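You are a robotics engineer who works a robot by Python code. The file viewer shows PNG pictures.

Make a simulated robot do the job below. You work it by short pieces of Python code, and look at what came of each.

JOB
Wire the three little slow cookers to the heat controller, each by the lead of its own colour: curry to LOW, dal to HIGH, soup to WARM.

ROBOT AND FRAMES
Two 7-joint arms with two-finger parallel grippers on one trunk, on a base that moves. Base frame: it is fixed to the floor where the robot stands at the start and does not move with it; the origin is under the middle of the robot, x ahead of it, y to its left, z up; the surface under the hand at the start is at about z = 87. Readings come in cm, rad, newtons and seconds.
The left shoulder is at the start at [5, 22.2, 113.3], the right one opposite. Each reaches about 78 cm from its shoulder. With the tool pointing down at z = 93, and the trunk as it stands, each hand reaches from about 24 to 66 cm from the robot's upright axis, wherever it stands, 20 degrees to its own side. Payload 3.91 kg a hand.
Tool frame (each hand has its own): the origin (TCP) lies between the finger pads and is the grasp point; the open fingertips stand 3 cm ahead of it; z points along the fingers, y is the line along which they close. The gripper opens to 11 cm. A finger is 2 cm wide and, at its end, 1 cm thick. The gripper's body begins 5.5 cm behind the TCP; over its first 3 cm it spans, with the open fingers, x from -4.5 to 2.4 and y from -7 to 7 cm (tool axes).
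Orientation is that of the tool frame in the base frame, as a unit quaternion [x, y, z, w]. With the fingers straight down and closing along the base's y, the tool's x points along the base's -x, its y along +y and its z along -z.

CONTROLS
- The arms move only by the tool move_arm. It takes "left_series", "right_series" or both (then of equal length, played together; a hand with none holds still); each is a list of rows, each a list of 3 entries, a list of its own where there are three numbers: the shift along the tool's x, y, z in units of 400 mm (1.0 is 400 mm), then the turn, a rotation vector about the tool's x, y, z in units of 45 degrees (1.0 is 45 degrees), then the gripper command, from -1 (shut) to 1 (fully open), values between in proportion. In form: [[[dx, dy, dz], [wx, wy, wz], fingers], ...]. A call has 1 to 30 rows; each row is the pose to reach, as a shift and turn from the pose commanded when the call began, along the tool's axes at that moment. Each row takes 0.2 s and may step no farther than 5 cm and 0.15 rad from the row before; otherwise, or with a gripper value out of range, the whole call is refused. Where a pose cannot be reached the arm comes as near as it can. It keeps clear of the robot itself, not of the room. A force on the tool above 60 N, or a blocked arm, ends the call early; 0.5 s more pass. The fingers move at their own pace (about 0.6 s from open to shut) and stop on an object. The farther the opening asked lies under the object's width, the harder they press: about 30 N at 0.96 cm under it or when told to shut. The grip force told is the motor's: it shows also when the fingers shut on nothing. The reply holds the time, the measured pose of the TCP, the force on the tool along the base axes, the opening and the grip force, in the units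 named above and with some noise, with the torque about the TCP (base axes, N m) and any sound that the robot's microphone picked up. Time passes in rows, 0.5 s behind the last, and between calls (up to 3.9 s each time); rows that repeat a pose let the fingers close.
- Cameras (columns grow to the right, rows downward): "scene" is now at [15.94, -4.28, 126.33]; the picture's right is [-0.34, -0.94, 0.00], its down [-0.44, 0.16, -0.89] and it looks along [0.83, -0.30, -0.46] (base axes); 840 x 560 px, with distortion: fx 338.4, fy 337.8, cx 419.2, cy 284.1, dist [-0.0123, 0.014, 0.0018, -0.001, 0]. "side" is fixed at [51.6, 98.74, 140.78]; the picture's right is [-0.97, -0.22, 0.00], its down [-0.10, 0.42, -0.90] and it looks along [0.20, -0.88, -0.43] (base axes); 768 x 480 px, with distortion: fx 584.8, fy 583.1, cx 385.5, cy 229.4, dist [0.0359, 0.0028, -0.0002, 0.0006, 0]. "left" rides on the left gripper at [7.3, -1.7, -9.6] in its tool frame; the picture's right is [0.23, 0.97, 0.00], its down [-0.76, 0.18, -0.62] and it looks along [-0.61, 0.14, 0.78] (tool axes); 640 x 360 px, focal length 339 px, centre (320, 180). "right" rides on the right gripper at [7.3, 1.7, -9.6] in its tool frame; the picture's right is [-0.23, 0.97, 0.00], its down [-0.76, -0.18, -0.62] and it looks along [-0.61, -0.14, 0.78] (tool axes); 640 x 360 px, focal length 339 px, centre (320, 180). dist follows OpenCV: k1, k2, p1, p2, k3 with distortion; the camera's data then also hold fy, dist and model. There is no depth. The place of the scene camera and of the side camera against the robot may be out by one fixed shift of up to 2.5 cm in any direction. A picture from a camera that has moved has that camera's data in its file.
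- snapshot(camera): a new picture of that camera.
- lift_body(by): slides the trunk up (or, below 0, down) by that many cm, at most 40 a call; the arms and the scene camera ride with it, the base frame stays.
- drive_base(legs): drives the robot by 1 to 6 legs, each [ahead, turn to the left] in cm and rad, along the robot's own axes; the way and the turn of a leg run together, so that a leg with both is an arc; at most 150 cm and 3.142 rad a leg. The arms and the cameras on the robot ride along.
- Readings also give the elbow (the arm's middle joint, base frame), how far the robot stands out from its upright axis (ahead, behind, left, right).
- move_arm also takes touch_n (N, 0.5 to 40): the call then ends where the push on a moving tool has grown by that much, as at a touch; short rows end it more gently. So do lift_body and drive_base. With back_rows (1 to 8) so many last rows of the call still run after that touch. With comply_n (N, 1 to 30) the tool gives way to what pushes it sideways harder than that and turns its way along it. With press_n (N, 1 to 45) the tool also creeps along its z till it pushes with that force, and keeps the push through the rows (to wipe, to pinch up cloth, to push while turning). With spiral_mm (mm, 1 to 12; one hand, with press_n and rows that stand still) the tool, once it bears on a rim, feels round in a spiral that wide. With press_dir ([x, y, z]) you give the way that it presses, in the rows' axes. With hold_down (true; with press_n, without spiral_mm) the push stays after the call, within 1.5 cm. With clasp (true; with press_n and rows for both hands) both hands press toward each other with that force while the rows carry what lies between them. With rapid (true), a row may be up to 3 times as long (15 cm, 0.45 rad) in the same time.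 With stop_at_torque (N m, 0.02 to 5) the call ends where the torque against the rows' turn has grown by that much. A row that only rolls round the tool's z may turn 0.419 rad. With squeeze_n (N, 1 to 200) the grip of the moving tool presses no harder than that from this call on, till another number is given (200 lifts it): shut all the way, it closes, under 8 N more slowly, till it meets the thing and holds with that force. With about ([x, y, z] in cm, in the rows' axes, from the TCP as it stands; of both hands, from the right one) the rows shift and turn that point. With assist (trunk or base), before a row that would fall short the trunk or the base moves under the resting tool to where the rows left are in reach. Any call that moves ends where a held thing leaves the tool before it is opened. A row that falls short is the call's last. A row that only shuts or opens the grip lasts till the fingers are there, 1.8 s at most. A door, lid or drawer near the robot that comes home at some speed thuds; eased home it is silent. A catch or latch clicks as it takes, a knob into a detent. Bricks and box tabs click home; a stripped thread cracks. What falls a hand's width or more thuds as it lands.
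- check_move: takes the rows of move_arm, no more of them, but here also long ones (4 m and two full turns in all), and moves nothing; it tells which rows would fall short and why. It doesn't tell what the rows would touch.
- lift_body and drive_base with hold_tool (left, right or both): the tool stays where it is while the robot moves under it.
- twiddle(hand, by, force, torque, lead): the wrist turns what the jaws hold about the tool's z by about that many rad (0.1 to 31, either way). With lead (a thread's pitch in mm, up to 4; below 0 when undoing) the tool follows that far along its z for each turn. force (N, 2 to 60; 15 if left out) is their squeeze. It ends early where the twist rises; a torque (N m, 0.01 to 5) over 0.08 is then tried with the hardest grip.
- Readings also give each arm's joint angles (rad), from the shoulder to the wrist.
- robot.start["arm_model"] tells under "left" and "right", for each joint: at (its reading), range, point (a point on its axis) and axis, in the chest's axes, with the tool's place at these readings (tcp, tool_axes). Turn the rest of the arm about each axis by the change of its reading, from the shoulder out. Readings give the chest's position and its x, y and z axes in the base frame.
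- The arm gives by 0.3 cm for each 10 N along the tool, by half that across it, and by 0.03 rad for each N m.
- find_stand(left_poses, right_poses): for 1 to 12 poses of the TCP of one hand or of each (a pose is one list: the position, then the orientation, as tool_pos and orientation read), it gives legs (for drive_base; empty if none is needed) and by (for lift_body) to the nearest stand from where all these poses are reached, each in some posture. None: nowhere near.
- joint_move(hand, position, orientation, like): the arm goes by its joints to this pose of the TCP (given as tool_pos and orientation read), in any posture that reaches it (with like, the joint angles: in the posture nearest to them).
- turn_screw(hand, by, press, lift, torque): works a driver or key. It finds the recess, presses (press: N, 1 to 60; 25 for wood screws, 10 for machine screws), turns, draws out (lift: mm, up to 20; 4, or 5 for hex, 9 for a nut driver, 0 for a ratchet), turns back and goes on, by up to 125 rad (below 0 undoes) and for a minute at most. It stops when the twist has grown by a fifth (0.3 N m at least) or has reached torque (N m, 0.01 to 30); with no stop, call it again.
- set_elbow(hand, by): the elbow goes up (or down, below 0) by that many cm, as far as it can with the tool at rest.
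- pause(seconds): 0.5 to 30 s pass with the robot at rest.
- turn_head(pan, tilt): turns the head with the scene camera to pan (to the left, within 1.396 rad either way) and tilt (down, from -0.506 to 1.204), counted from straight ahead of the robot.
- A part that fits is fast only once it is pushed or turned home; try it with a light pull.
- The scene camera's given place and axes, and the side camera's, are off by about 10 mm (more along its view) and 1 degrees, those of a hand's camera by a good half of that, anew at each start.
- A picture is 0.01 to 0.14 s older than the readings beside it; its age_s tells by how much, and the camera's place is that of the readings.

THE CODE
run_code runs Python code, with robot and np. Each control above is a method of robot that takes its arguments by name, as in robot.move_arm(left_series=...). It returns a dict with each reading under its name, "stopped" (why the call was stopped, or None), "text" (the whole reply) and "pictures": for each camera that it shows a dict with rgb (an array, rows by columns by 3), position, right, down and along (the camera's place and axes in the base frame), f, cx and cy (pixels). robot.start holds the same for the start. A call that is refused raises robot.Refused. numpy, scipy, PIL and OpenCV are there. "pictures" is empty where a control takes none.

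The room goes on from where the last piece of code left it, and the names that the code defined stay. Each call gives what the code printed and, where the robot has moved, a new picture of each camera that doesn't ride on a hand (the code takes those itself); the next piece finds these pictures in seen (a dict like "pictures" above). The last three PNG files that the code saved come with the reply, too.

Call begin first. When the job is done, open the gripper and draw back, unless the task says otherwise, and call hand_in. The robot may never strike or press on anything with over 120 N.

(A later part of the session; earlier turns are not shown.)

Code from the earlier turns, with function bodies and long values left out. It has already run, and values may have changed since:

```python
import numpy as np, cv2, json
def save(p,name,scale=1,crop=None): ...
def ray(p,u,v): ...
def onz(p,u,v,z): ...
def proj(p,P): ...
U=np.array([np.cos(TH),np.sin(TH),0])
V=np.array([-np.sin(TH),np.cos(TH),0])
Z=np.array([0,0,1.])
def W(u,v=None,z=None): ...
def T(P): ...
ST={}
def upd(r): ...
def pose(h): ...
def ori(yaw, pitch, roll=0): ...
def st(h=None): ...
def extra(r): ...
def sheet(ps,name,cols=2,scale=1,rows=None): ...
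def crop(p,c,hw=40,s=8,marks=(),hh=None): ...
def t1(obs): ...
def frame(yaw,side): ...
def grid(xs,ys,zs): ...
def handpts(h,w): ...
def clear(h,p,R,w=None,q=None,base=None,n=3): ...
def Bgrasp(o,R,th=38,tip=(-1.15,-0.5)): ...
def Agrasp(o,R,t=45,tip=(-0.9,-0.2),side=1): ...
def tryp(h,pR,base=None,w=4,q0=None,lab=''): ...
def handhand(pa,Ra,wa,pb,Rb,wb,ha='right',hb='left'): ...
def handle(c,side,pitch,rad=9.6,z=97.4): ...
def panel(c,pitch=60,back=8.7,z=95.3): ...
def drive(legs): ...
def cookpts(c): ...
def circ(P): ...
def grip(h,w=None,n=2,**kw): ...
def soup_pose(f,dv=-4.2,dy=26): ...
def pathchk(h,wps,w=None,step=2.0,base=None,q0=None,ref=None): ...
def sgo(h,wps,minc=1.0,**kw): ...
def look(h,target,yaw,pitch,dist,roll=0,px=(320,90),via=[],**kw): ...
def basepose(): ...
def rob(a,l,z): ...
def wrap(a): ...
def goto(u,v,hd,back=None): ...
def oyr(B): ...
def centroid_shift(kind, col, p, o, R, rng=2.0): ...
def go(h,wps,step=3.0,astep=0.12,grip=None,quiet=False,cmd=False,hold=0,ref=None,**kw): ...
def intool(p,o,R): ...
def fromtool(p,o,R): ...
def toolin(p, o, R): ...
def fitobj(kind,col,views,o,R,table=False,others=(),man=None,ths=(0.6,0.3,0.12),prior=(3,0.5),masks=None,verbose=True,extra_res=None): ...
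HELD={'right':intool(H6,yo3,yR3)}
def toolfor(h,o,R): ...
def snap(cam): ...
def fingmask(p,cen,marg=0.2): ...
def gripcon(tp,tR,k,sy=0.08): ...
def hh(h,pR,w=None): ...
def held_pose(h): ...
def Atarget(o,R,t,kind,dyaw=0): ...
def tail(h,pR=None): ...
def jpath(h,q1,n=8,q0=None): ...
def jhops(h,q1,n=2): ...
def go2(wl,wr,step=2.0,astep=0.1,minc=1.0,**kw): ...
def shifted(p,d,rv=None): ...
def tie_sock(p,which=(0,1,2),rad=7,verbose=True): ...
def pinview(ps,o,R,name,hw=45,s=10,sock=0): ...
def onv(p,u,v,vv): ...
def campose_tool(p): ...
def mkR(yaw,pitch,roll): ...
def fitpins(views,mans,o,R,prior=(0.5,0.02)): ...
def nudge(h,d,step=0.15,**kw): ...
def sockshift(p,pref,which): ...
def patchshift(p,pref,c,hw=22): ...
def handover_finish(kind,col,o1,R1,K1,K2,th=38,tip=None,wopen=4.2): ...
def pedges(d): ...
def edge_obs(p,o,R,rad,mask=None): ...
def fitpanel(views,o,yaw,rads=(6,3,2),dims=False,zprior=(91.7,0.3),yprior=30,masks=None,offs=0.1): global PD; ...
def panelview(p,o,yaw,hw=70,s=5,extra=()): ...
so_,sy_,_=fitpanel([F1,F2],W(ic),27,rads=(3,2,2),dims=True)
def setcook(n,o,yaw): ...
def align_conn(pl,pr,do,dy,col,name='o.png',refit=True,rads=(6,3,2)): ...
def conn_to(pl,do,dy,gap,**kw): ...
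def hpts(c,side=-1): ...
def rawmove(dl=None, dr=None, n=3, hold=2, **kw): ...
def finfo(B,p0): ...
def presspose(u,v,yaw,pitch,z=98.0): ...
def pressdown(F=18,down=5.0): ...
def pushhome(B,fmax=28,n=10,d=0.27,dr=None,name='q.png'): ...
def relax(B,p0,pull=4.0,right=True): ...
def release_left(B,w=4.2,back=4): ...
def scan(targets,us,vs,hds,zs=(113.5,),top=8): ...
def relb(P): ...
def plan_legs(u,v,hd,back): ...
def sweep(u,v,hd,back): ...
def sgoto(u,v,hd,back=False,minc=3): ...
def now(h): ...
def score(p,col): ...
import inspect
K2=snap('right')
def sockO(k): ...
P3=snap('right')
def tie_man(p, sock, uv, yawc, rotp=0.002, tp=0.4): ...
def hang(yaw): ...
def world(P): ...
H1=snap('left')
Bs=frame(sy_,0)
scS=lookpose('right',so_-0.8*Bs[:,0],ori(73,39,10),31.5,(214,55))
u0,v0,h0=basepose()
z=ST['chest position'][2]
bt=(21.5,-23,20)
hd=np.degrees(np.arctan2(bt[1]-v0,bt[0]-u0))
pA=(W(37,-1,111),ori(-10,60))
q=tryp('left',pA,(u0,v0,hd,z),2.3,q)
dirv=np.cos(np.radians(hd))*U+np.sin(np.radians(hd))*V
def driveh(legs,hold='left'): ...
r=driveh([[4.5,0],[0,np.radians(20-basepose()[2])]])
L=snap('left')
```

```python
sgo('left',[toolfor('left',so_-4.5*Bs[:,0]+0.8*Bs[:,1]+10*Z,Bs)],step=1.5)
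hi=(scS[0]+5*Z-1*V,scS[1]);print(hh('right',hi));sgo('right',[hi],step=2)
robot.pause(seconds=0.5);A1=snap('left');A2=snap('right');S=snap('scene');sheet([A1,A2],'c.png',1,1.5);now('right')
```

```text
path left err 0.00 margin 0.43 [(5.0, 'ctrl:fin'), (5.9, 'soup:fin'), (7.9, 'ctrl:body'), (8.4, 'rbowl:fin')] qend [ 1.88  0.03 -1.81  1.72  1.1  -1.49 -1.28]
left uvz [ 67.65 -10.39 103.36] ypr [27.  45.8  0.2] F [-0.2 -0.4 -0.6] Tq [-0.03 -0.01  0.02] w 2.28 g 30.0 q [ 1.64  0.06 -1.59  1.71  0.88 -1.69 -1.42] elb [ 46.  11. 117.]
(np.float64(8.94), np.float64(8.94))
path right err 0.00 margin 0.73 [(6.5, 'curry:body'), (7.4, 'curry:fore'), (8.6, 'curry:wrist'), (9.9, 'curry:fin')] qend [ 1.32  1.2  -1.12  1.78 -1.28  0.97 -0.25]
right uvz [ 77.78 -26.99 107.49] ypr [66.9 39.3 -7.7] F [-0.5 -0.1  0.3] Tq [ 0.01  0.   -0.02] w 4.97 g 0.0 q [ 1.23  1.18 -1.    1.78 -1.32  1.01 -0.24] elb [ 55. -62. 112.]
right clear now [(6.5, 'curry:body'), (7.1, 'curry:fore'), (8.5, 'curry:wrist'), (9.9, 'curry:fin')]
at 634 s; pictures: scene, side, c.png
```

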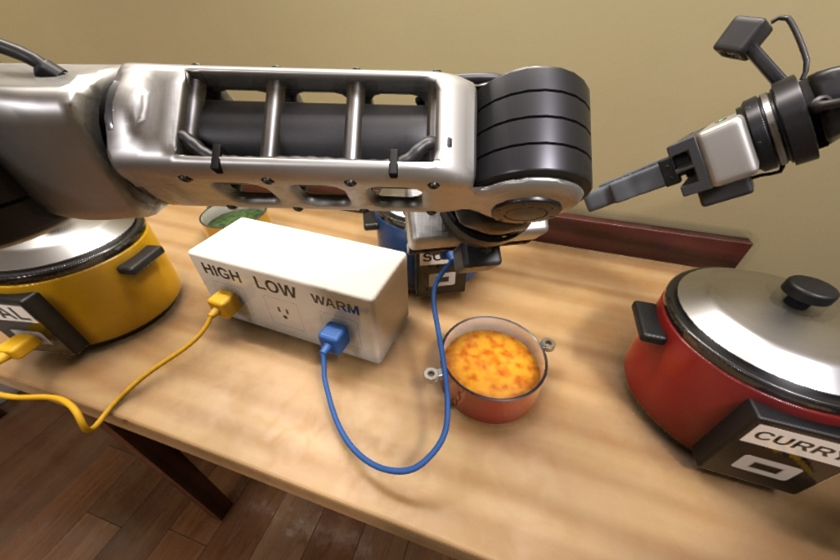

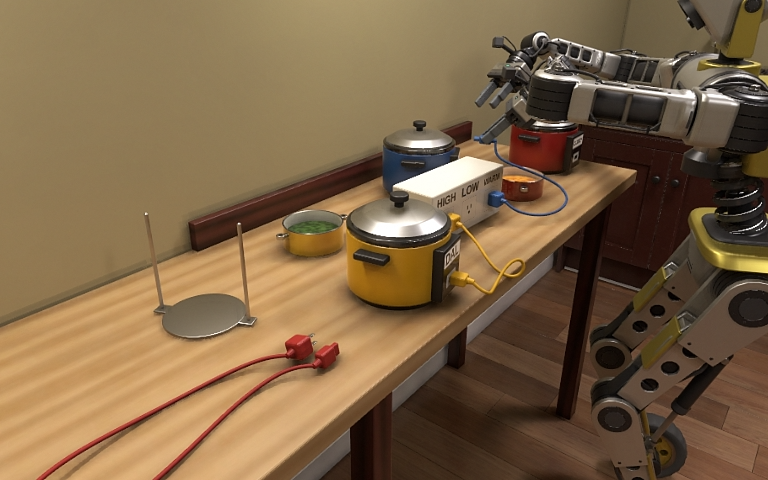

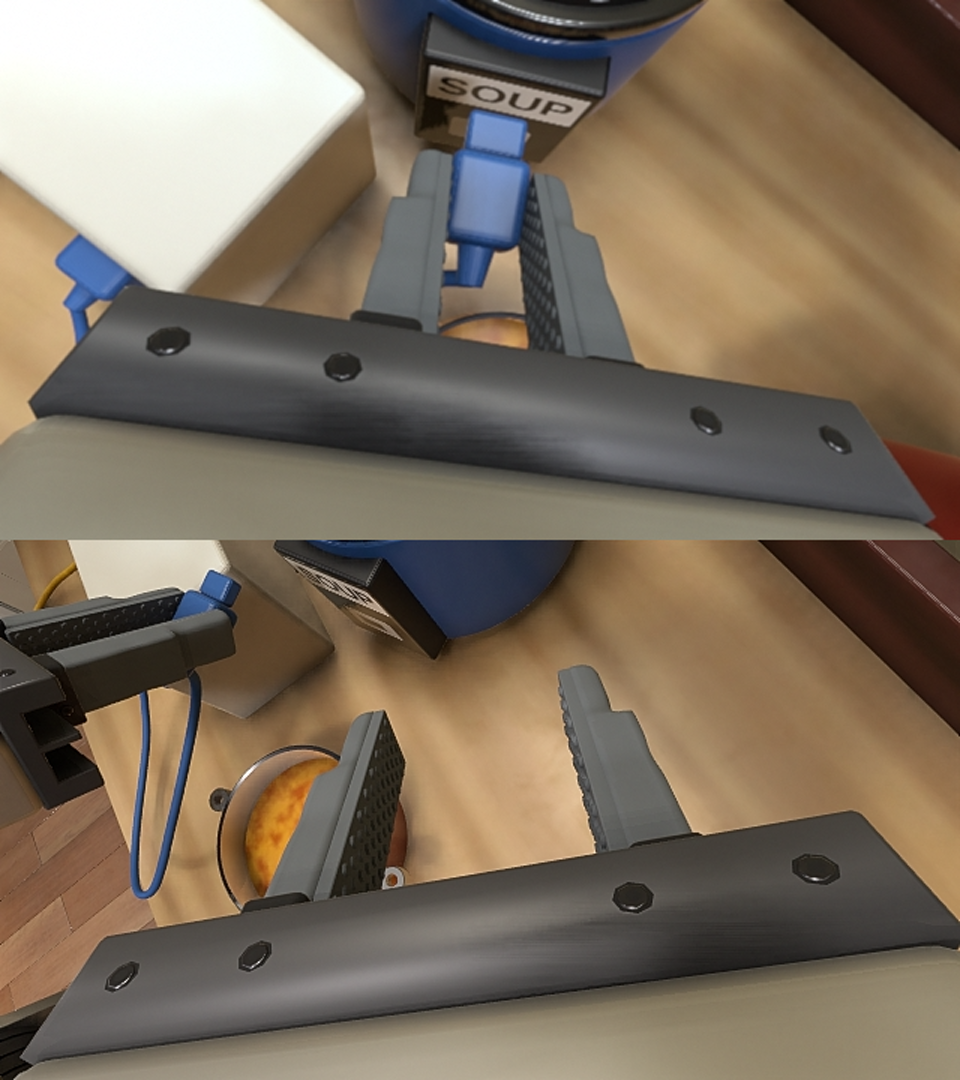

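```python
do,dy,A1t,A2t=align_conn(A1,A2,so_,sy_,'blue',rads=(10,6,3,2))
print('ctrl back-right bottom',t1([(A1t,376/1.5,175/1.5),(A2t,333/1.5,110/1.5)]),T(onz(A1t,365/1.5,92/1.5,98.4)),T(onz(A1t,185/1.5,292/1.5,98.4)),T(onz(A2t,247/1.5,177/1.5,87.1)))
print('bowl rim',[T(onz(A2t,x/1.5,(y-540)/1.5,92.5)).round(1) for x,y in[(218,850),(245,775),(300,746),(335,755),(240,908)]],T(onz(A1t,490/1.5,314/1.5,92.5)))
print(toolin(A1t,*fromtool(A1t,*HELD['left'])))
sheet([panelview(p,do,dy,70,5) for p in(A1t,A2t)],'k.png')
```

```text
panel [74.72 -7.89 91.93] yaw 27.2 n [40, 84] px 0.16 off [[-0.45  0.21 -0.03]]
conn at [ 70.36  -9.09 101.66] yaw/pitch/roll [26.9 -2.1 -0.1] n 166 rms 0.038 off [0.02 0.02 0.04]
in hand [-0.955 -0.093 -0.34 ]
nose tip in inlet frame [-3.25  0.92  9.77] angles [-0.3 -2.1 -0.1]
ctrl back-right bottom (array([70.35, -4.23, 88.08]), [0.0, 0.0]) [70.516 -4.134 98.4  ] [61.564 -3.862 98.4  ] [60.944 -3.111 87.1  ]
bowl rim [array([ 57.9, -14.6,  92.5]), array([ 62. , -11.3,  92.5]), array([ 66.4, -12.2,  92.5]), array([ 68.3, -14.3,  92.5]), array([ 57.7, -18.9,  92.5])] [ 67.529 -13.2    92.5  ]
(array([-0.955, -0.092, -0.34 ]), array([[ 0.745,  0.001,  0.667],
       [-0.   , -1.   ,  0.001],
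       [ 0.667, -0.001, -0.745]]))
at 634 s; pictures: o.png, k.png
```

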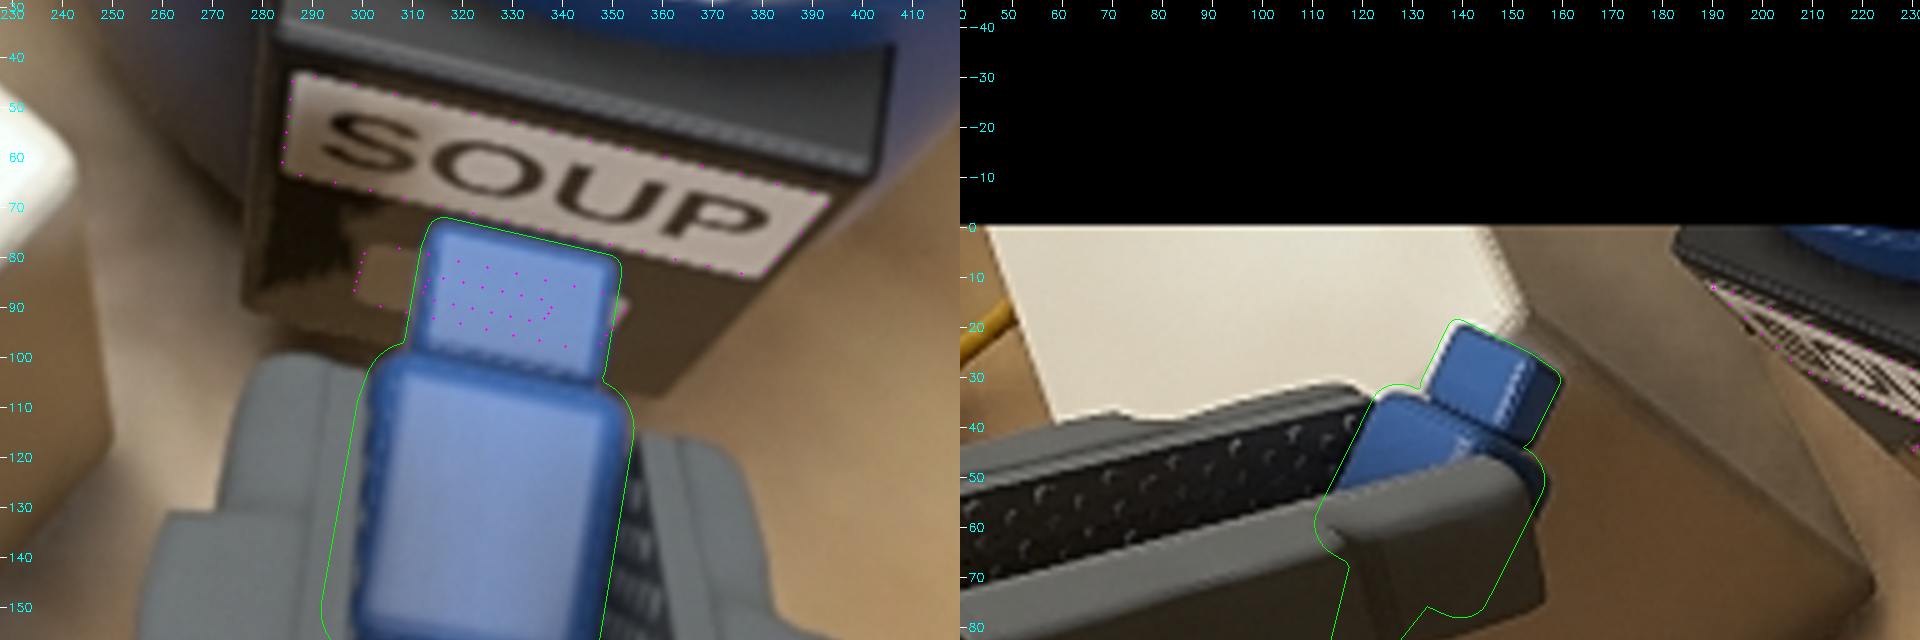

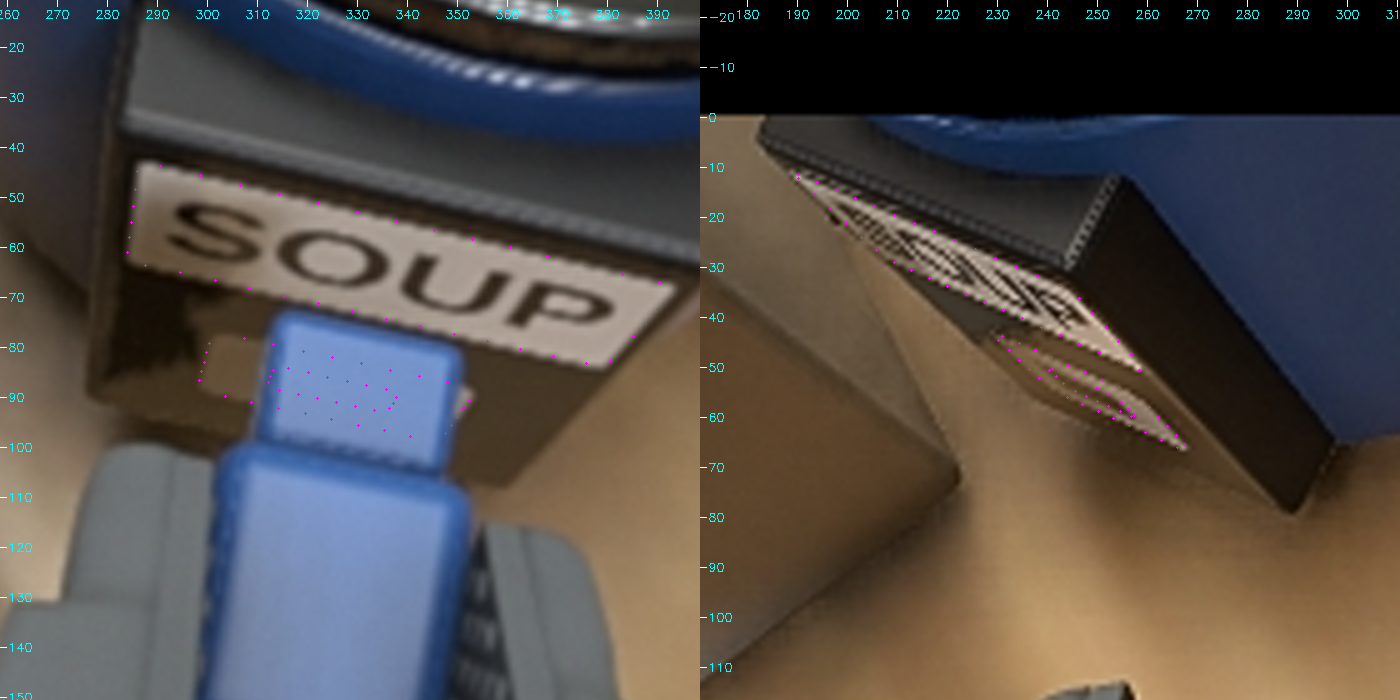

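```python
tpp,tRR=campose_tool(A1)
for uv in [(133,287),(855,402),(32,400),(935,520)]:
    o,d=ray(A1,uv[0]/1.5,uv[1]/1.5);o=tRR.T@(o-tpp);d=tRR.T@d
    print(uv,'z=-5.5:',(o+d*(-5.5-o[2])/d[2]).round(2),'x=2.4:',(o+d*(2.4-o[0])/d[0]).round(2))
def handbox(p,h,hw=7,col=(0,255,0)):
    tp,tR,w=p['hands'][h];im=p['rgb'].copy()
    C=np.array([[x,y,z] for x in(-2.4,2.4) for y in(-hw,hw) for z in(-5.5,-11)]);Q=proj(p,tp+C@tR.T)
    for i in range(8):
        for j in range(i):
            if (C[i]!=C[j]).sum()==1: cv2.line(im,tuple(int(a) for a in Q[i]),tuple(int(a) for a in Q[j]),col,1)
    return im
sheet([cv2.resize(handbox(K2,'left',6),None,fx=1,fy=1),handbox(P3,'left',6),handbox(H1,'right',6),handbox(A2,'left',6)],'c.png',2,1.4)
save(handbox(S,'right',6)[0:280,560:840],'a.png',3)
```

```text
(133, 287) z=-5.5: [ 2.24 -5.31 -5.5 ] x=2.4: [ 2.4  -5.21 -5.65]
(855, 402) z=-5.5: [ 2.26  5.26 -5.5 ] x=2.4: [ 2.4   5.06 -5.63]
(32, 400) z=-5.5: [-0.58 -7.27 -5.5 ] x=2.4: [ 2.4  -5.28 -7.36]
(935, 520) z=-5.5: [-0.75  9.48 -5.5 ] x=2.4: [ 2.4   5.01 -7.42]
at 634 s; pictures: c.png, a.png
```

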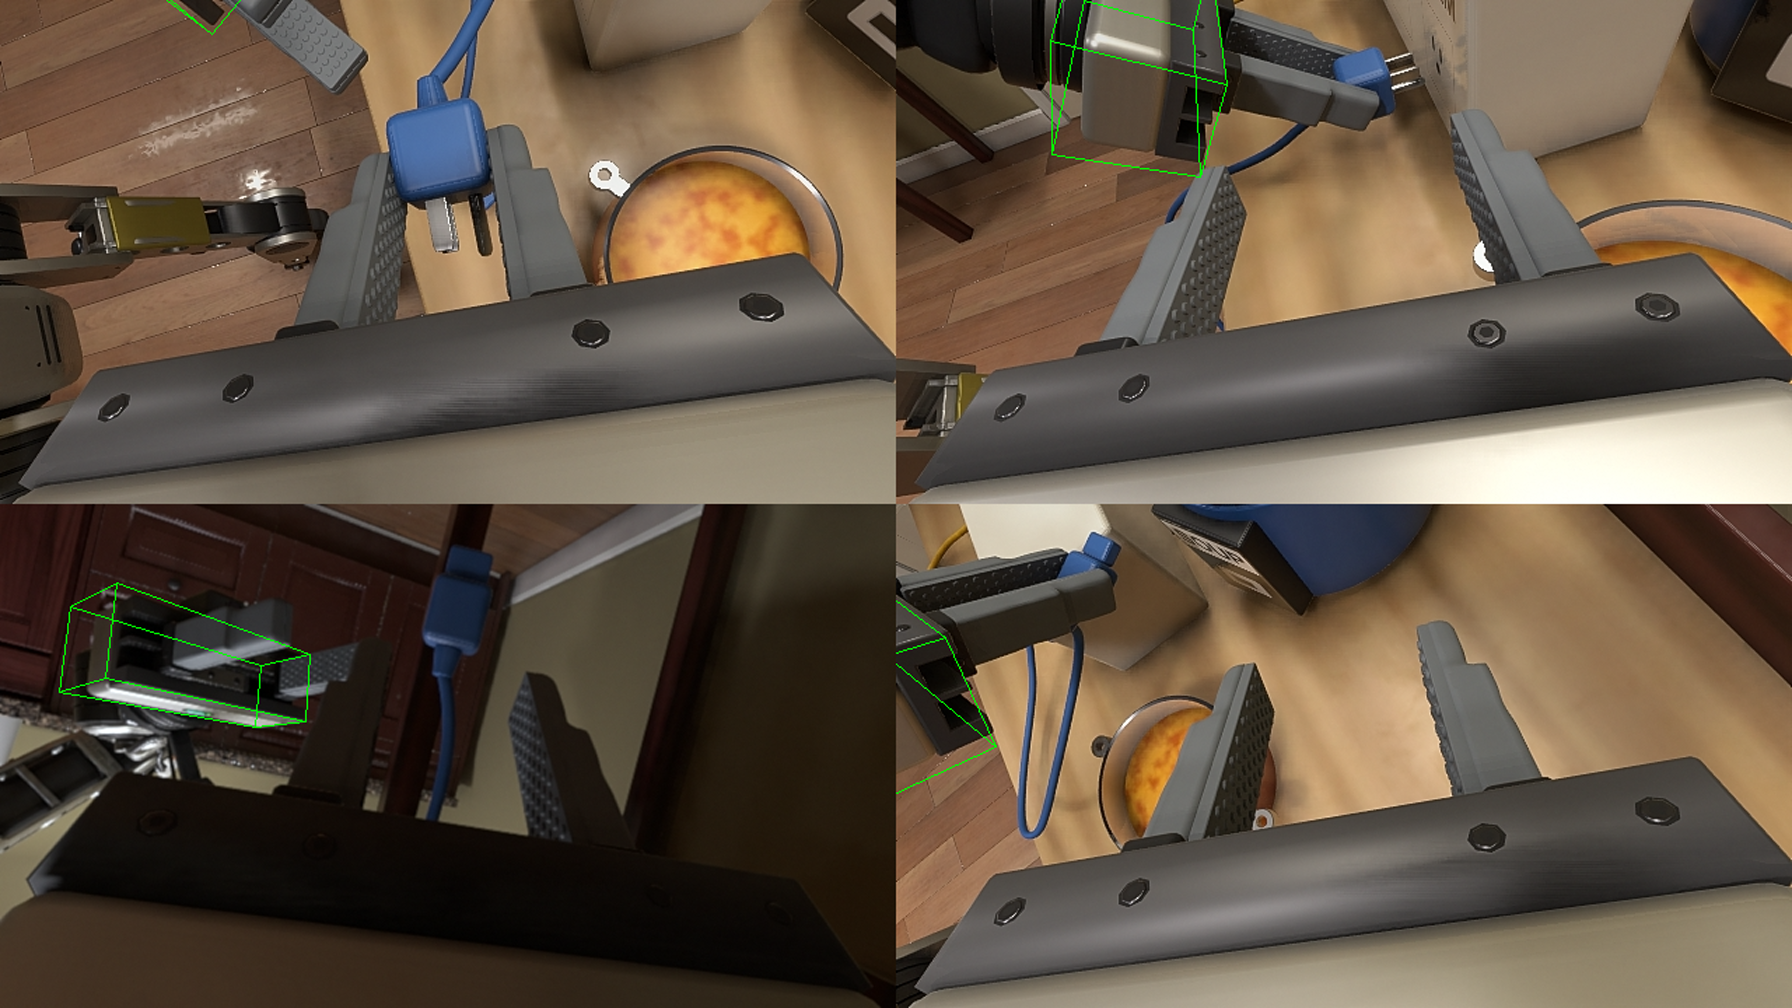

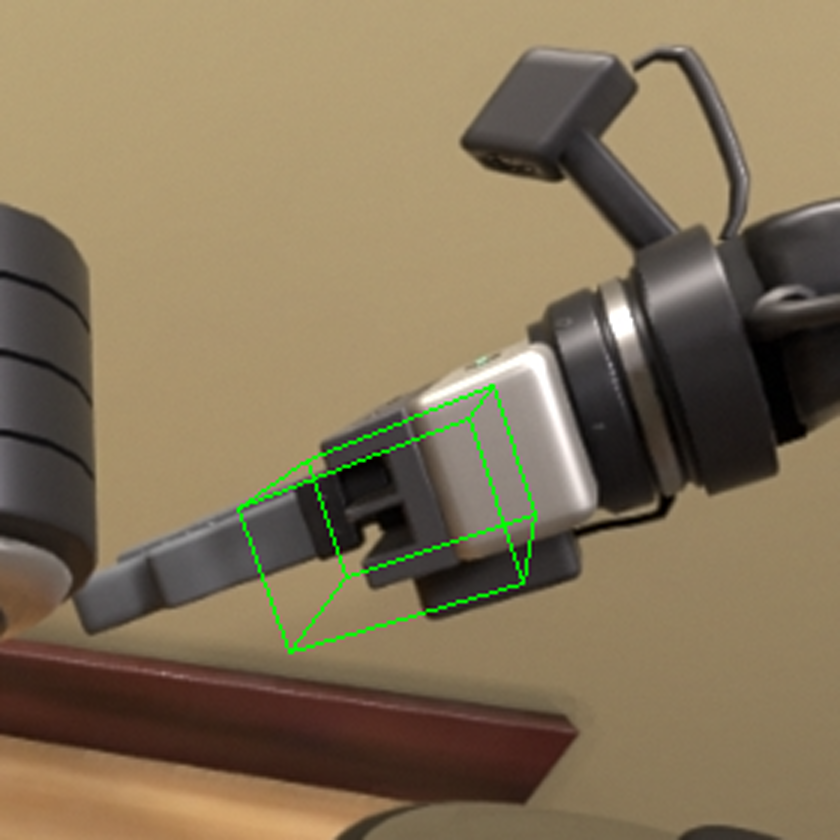

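```python
Bs=frame(dy,0);do[2]=91.8
r=go('left',[toolfor('left',do-2.7*Bs[:,0]+4*Z,Bs)],ref=campose_tool(A1t),step=0.8,touch_n=3);assert not r['stopped']
sA=snap('scene');rA=snap('right')
r=go('left',[toolfor('left',do-2.7*Bs[:,0],Bs)],cmd=True,step=0.6,touch_n=3);assert not r['stopped']
lo=(scS[0]+1*Z,scS[1]);print(hh('right',lo));sgo('right',[lo],step=1,touch_n=3);now('right')
robot.pause(seconds=0.5);A3=snap('left');A4=snap('right');sheet([A3,A4],'c.png',1,1.5)
do,dy,A3t,A4t=align_conn(A3,A4,do,dy,'blue',rads=(8,4,2))
```

```text
left uvz [ 69.82 -10.6   97.77] ypr [27.5 48.3  0.2] F [ 0.7  0.4 -0.8] Tq [-0.01 -0.    0.  ] w 2.28 g 29.8 q [ 1.55  0.02 -1.66  1.59  0.82 -1.58 -1.43] elb [ 46.  10. 114.]
left uvz [ 69.9  -10.53  93.75] ypr [27.5 48.3  0.2] F [-0.3  0.5 -0.4] Tq [0.   0.01 0.  ] w 2.28 g 29.8 q [ 1.48  0.02 -1.72  1.56  0.75 -1.53 -1.4 ] elb [ 46.   9. 112.]
(np.float64(6.74), np.float64(6.5))
path right err 0.00 margin 0.72 [(4.0, 'curry:body'), (4.1, 'curry:fore'), (5.3, 'curry:wrist'), (7.5, 'curry:fin')] qend [ 1.2   1.18 -1.1   1.79 -1.35  0.89 -0.26]
right uvz [ 78.04 -26.12 103.95] ypr [66.4 39.4 -7.8] F [-0.9 -0.4  0. ] Tq [ 0.   -0.03  0.  ] w 4.97 g 0.1 q [ 1.15  1.16 -1.03  1.79 -1.37  0.92 -0.25] elb [ 55. -62. 111.]
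right clear now [(4.2, 'curry:fore'), (4.3, 'curry:body'), (5.7, 'curry:wrist'), (7.8, 'curry:fin')]
panel [74.85 -7.73 91.62] yaw 27.3 n [60, 77] px 0.21 off [[-0.22  0.25 -0.18]]
conn at [72.41 -8.99 91.99] yaw/pitch/roll [27.6 -0.1 -0.2] n 151 rms 0.047 off [-0.01  0.04  0.04]
in hand [-0.916 -0.107 -0.407]
nose tip in inlet frame [-1.57  0.01  0.37] angles [ 0.3 -0.1 -0.2]
at 642 s; pictures: scene, side, c.png, o.png
```

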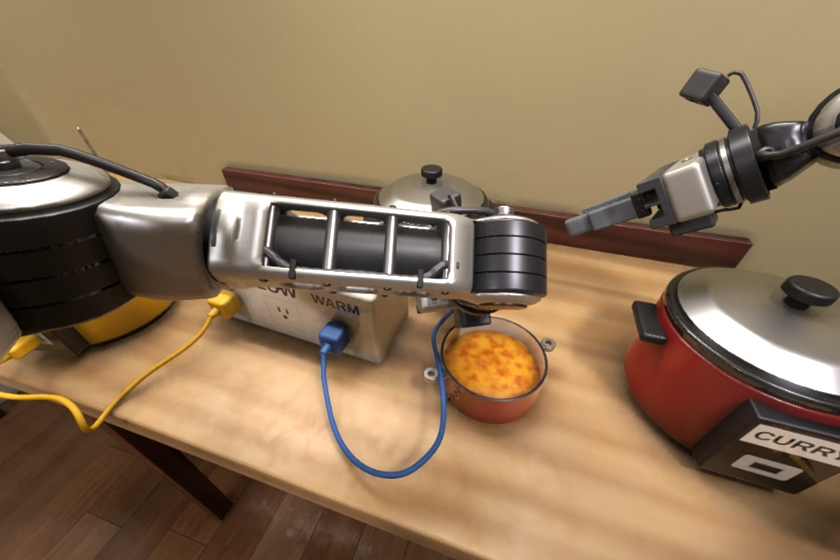

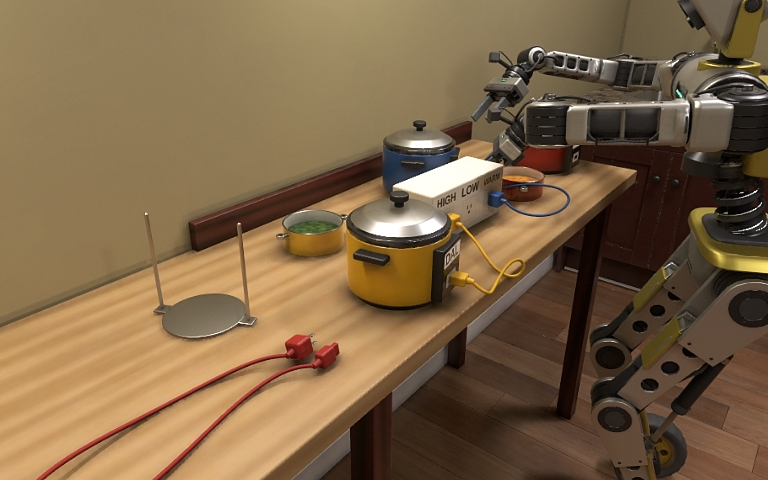

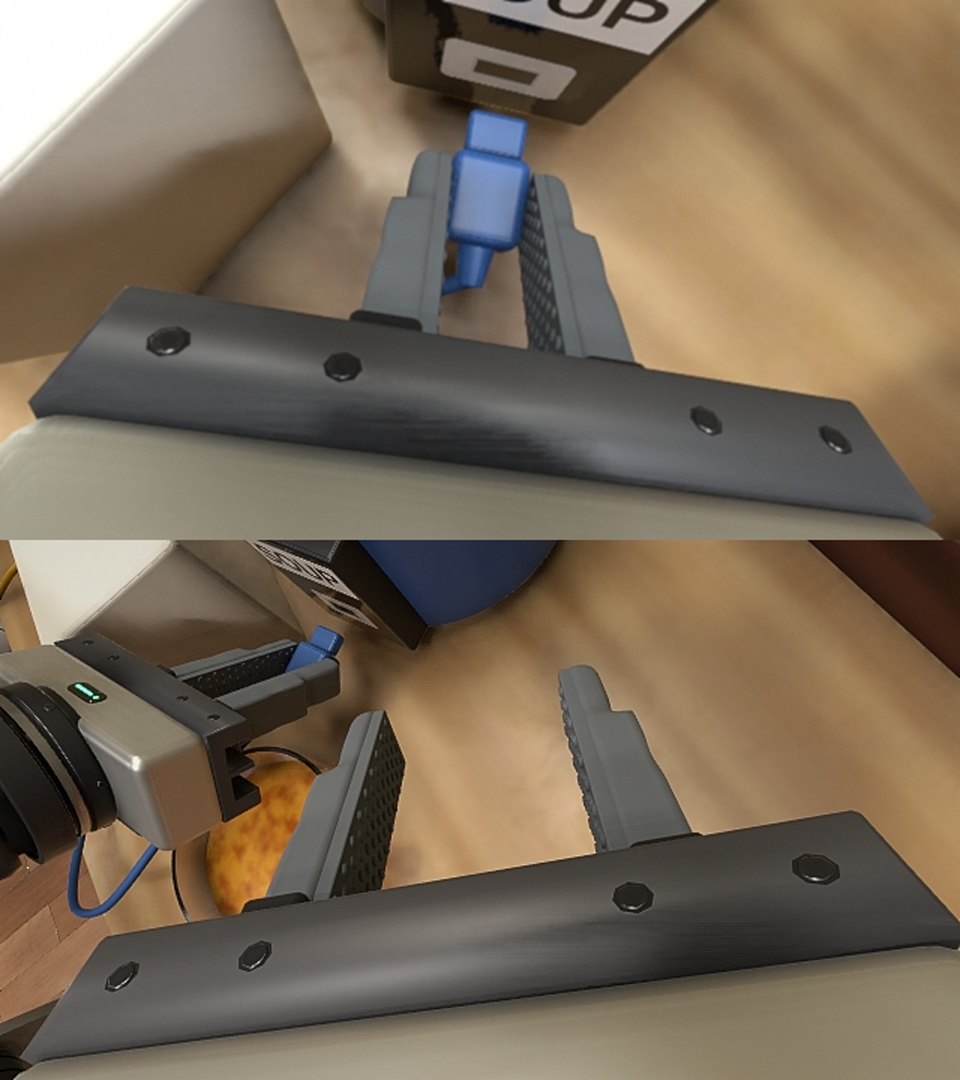

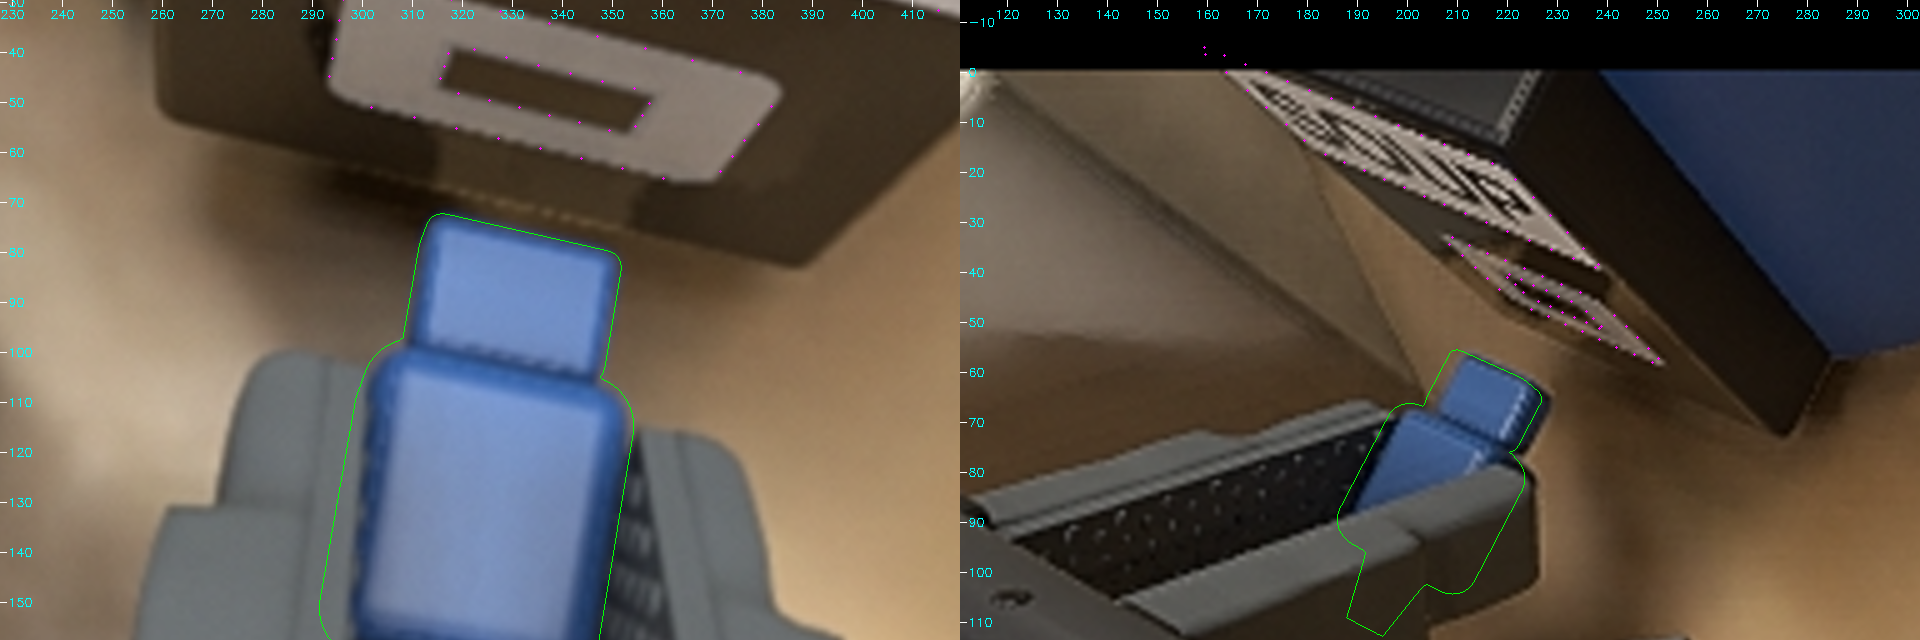

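```python
src=inspect.getsource(fitobj).replace('x[6:]/0.08','x[6:]/OFFP');fitobj_src=src;OFFP=0.01;exec(src)
do,dy,A3t,A4t=align_conn(A3,A4,do,dy,'blue',rads=(3,2))
conn_to(A3t,do,dy,0.35)
robot.pause(seconds=0.5);A5=snap('left');A6=snap('right')
do,dy,A5t,A6t=align_conn(A5,A6,do,dy,'blue',rads=(5,3,2))
sheet([crop(A5,(333,80),45,10),crop(A6,(226,52),30,15)],'k.png')
```

```text
panel [74.86 -7.73 91.61] yaw 27.3 n [60, 77] px 0.21 off [[-0.21  0.24 -0.18]]
conn at [72.42 -8.99 91.94] yaw/pitch/roll [27.6 -0.6 -0.2] n 145 rms 0.035 off [0. 0. 0.]
in hand [-0.931 -0.099 -0.351]
nose tip in inlet frame [-1.56 -0.    0.34] angles [ 0.3 -0.6 -0.2]
left uvz [70.79 -9.87 93.29] ypr [27.2 48.9  0.1] F [ 0.6 -0.4  1.2] Tq [-0.01  0.02  0.02] w 2.28 g 30.4 q [ 1.48  0.02 -1.72  1.52  0.76 -1.49 -1.43] elb [ 46.   9. 112.]
panel [74.8  -7.76 91.59] yaw 27.3 n [60, 75] px 0.22 off [[-0.26  0.16 -0.14]]
conn at [73.33 -8.5  91.44] yaw/pitch/roll [27.1 -0.1  0. ] n 147 rms 0.042 off [-0.  0.  0.]
in hand [-0.939 -0.085 -0.29 ]
nose tip in inlet frame [-0.47  0.01 -0.16] angles [-0.2 -0.1  0. ]
at 643 s; pictures: scene, side, o.png, k.png
```

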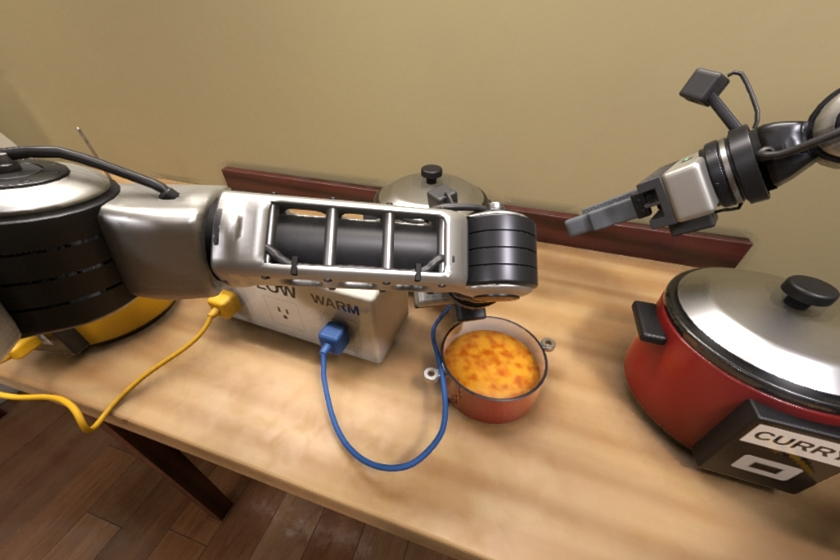

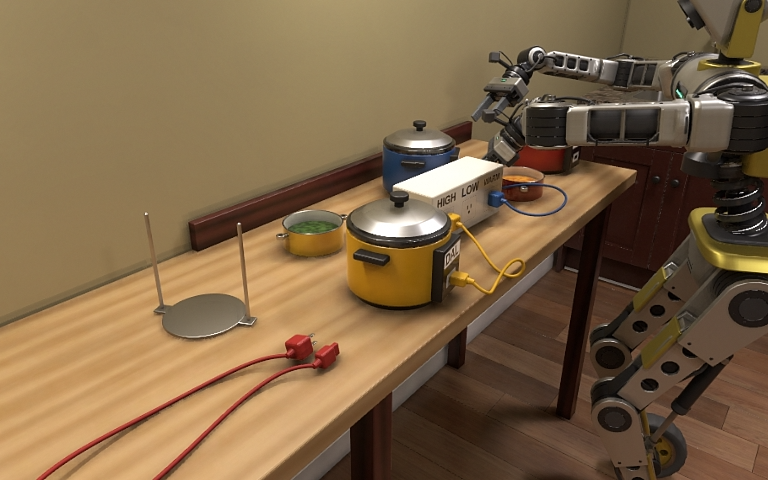

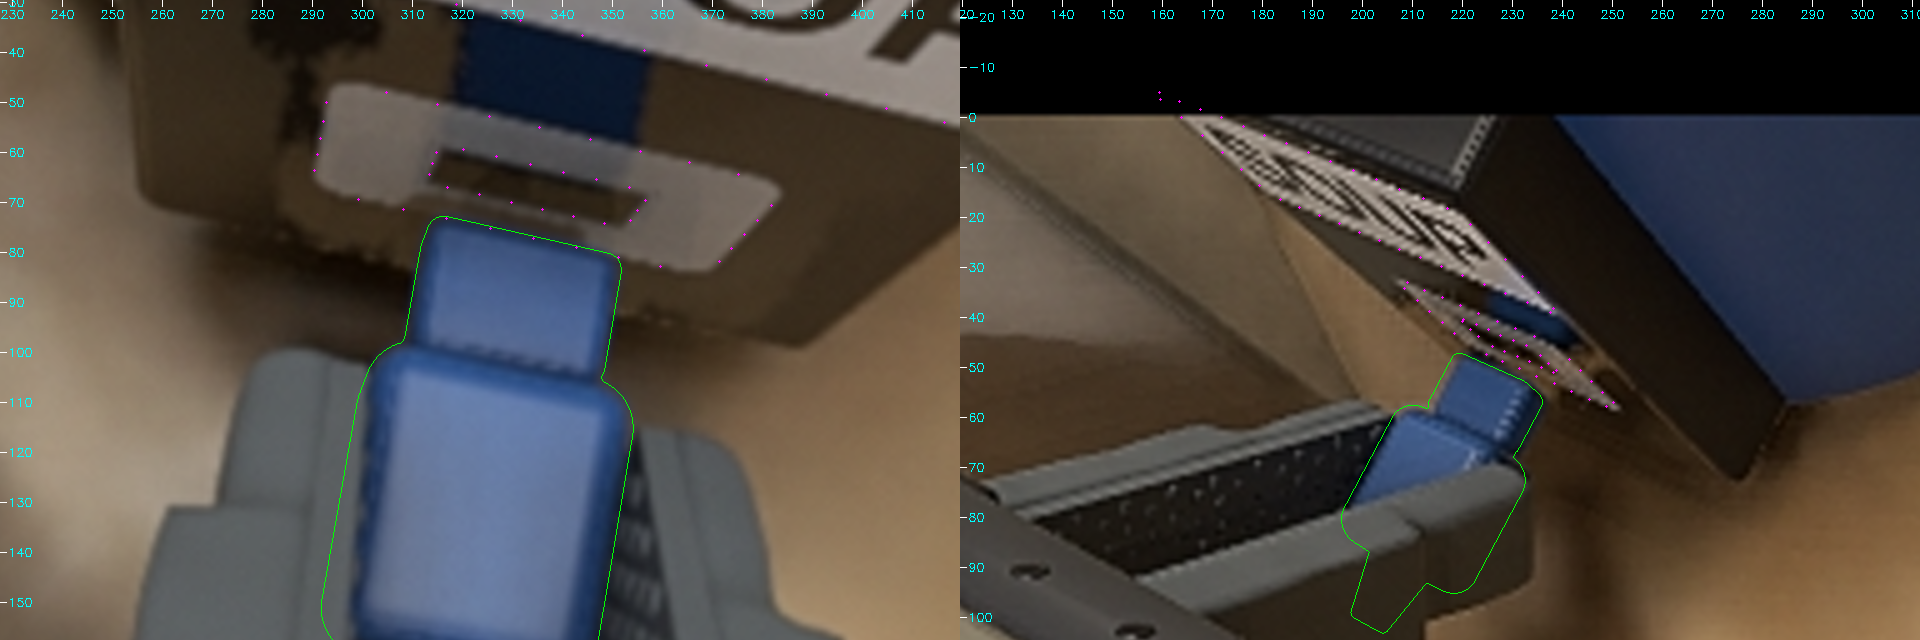

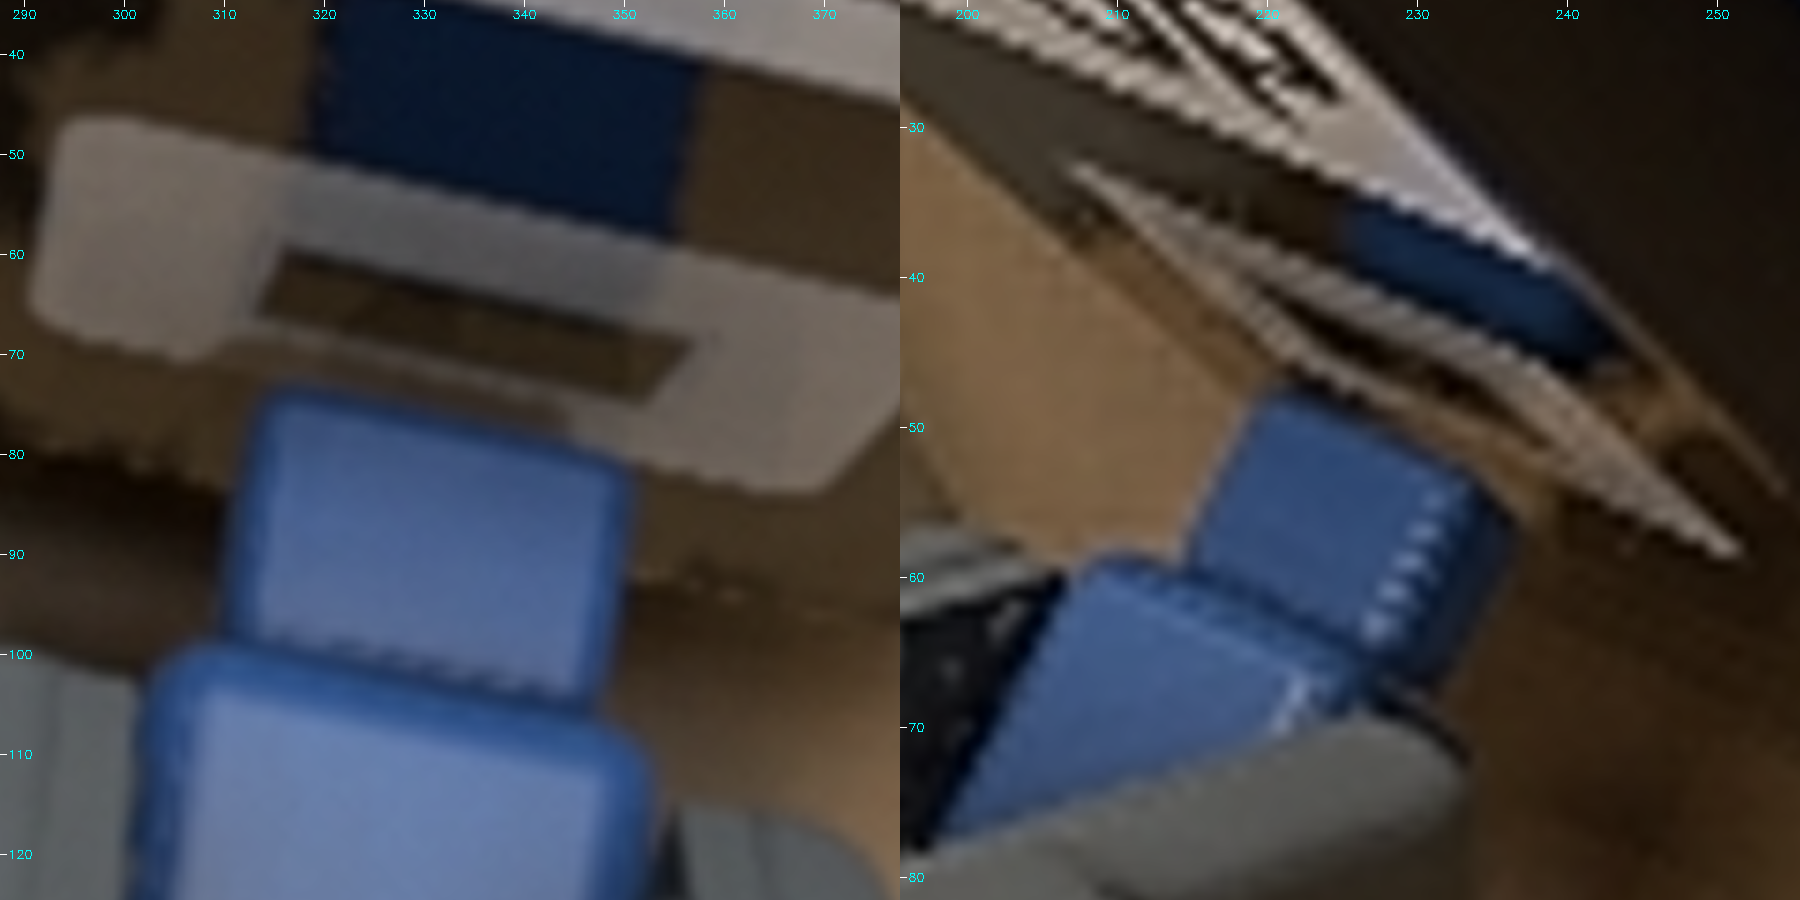

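```python
Bs=frame(dy,0);p0=pose('left')[0]
rawmove(0.14*Z,None,n=1,hold=1)
r=rawmove(1.15*Bs[:,0],None,n=10,hold=1,touch_n=3.5);finfo(Bs,p0)
robot.pause(seconds=0.5);A7=snap('left');A8=snap('right')
do7,dy7,A7t,A8t=align_conn(A7,A8,do,dy,'blue',rads=(4,2),refit=False)
sheet([crop(A7,(333,90),45,10),crop(A8,(226,52),30,15)],'k.png');print(patchshift(A8,A6,(265,50)))
```

```text
>> stopped in row 7 (left hand): the force on the tool changed by as much as was asked; the commanded pose now lies on the row's line, as far along as the tool got []
travel 0.60 FL [-0.6  1.4  2.9] TL [-0.02 -0.07  0.05] FR [-0.5  0.4 -0.5] TR [0.05 0.02 0.  ] [27.1 48.6  0. ] [66.4 39.4 -7.8]
panel [74.94 -7.76 91.67] yaw 27.3 n [52, 47] px 0.16 off [[-0.11  0.09 -0.03]]
nose tip in inlet frame [ 0.09 -0.05  0.14] angles [-0.3 -0.3 -0.2]
(array([0.5, 0. ]), 0.97)
at 646 s; pictures: scene, side, o.png, k.png
```

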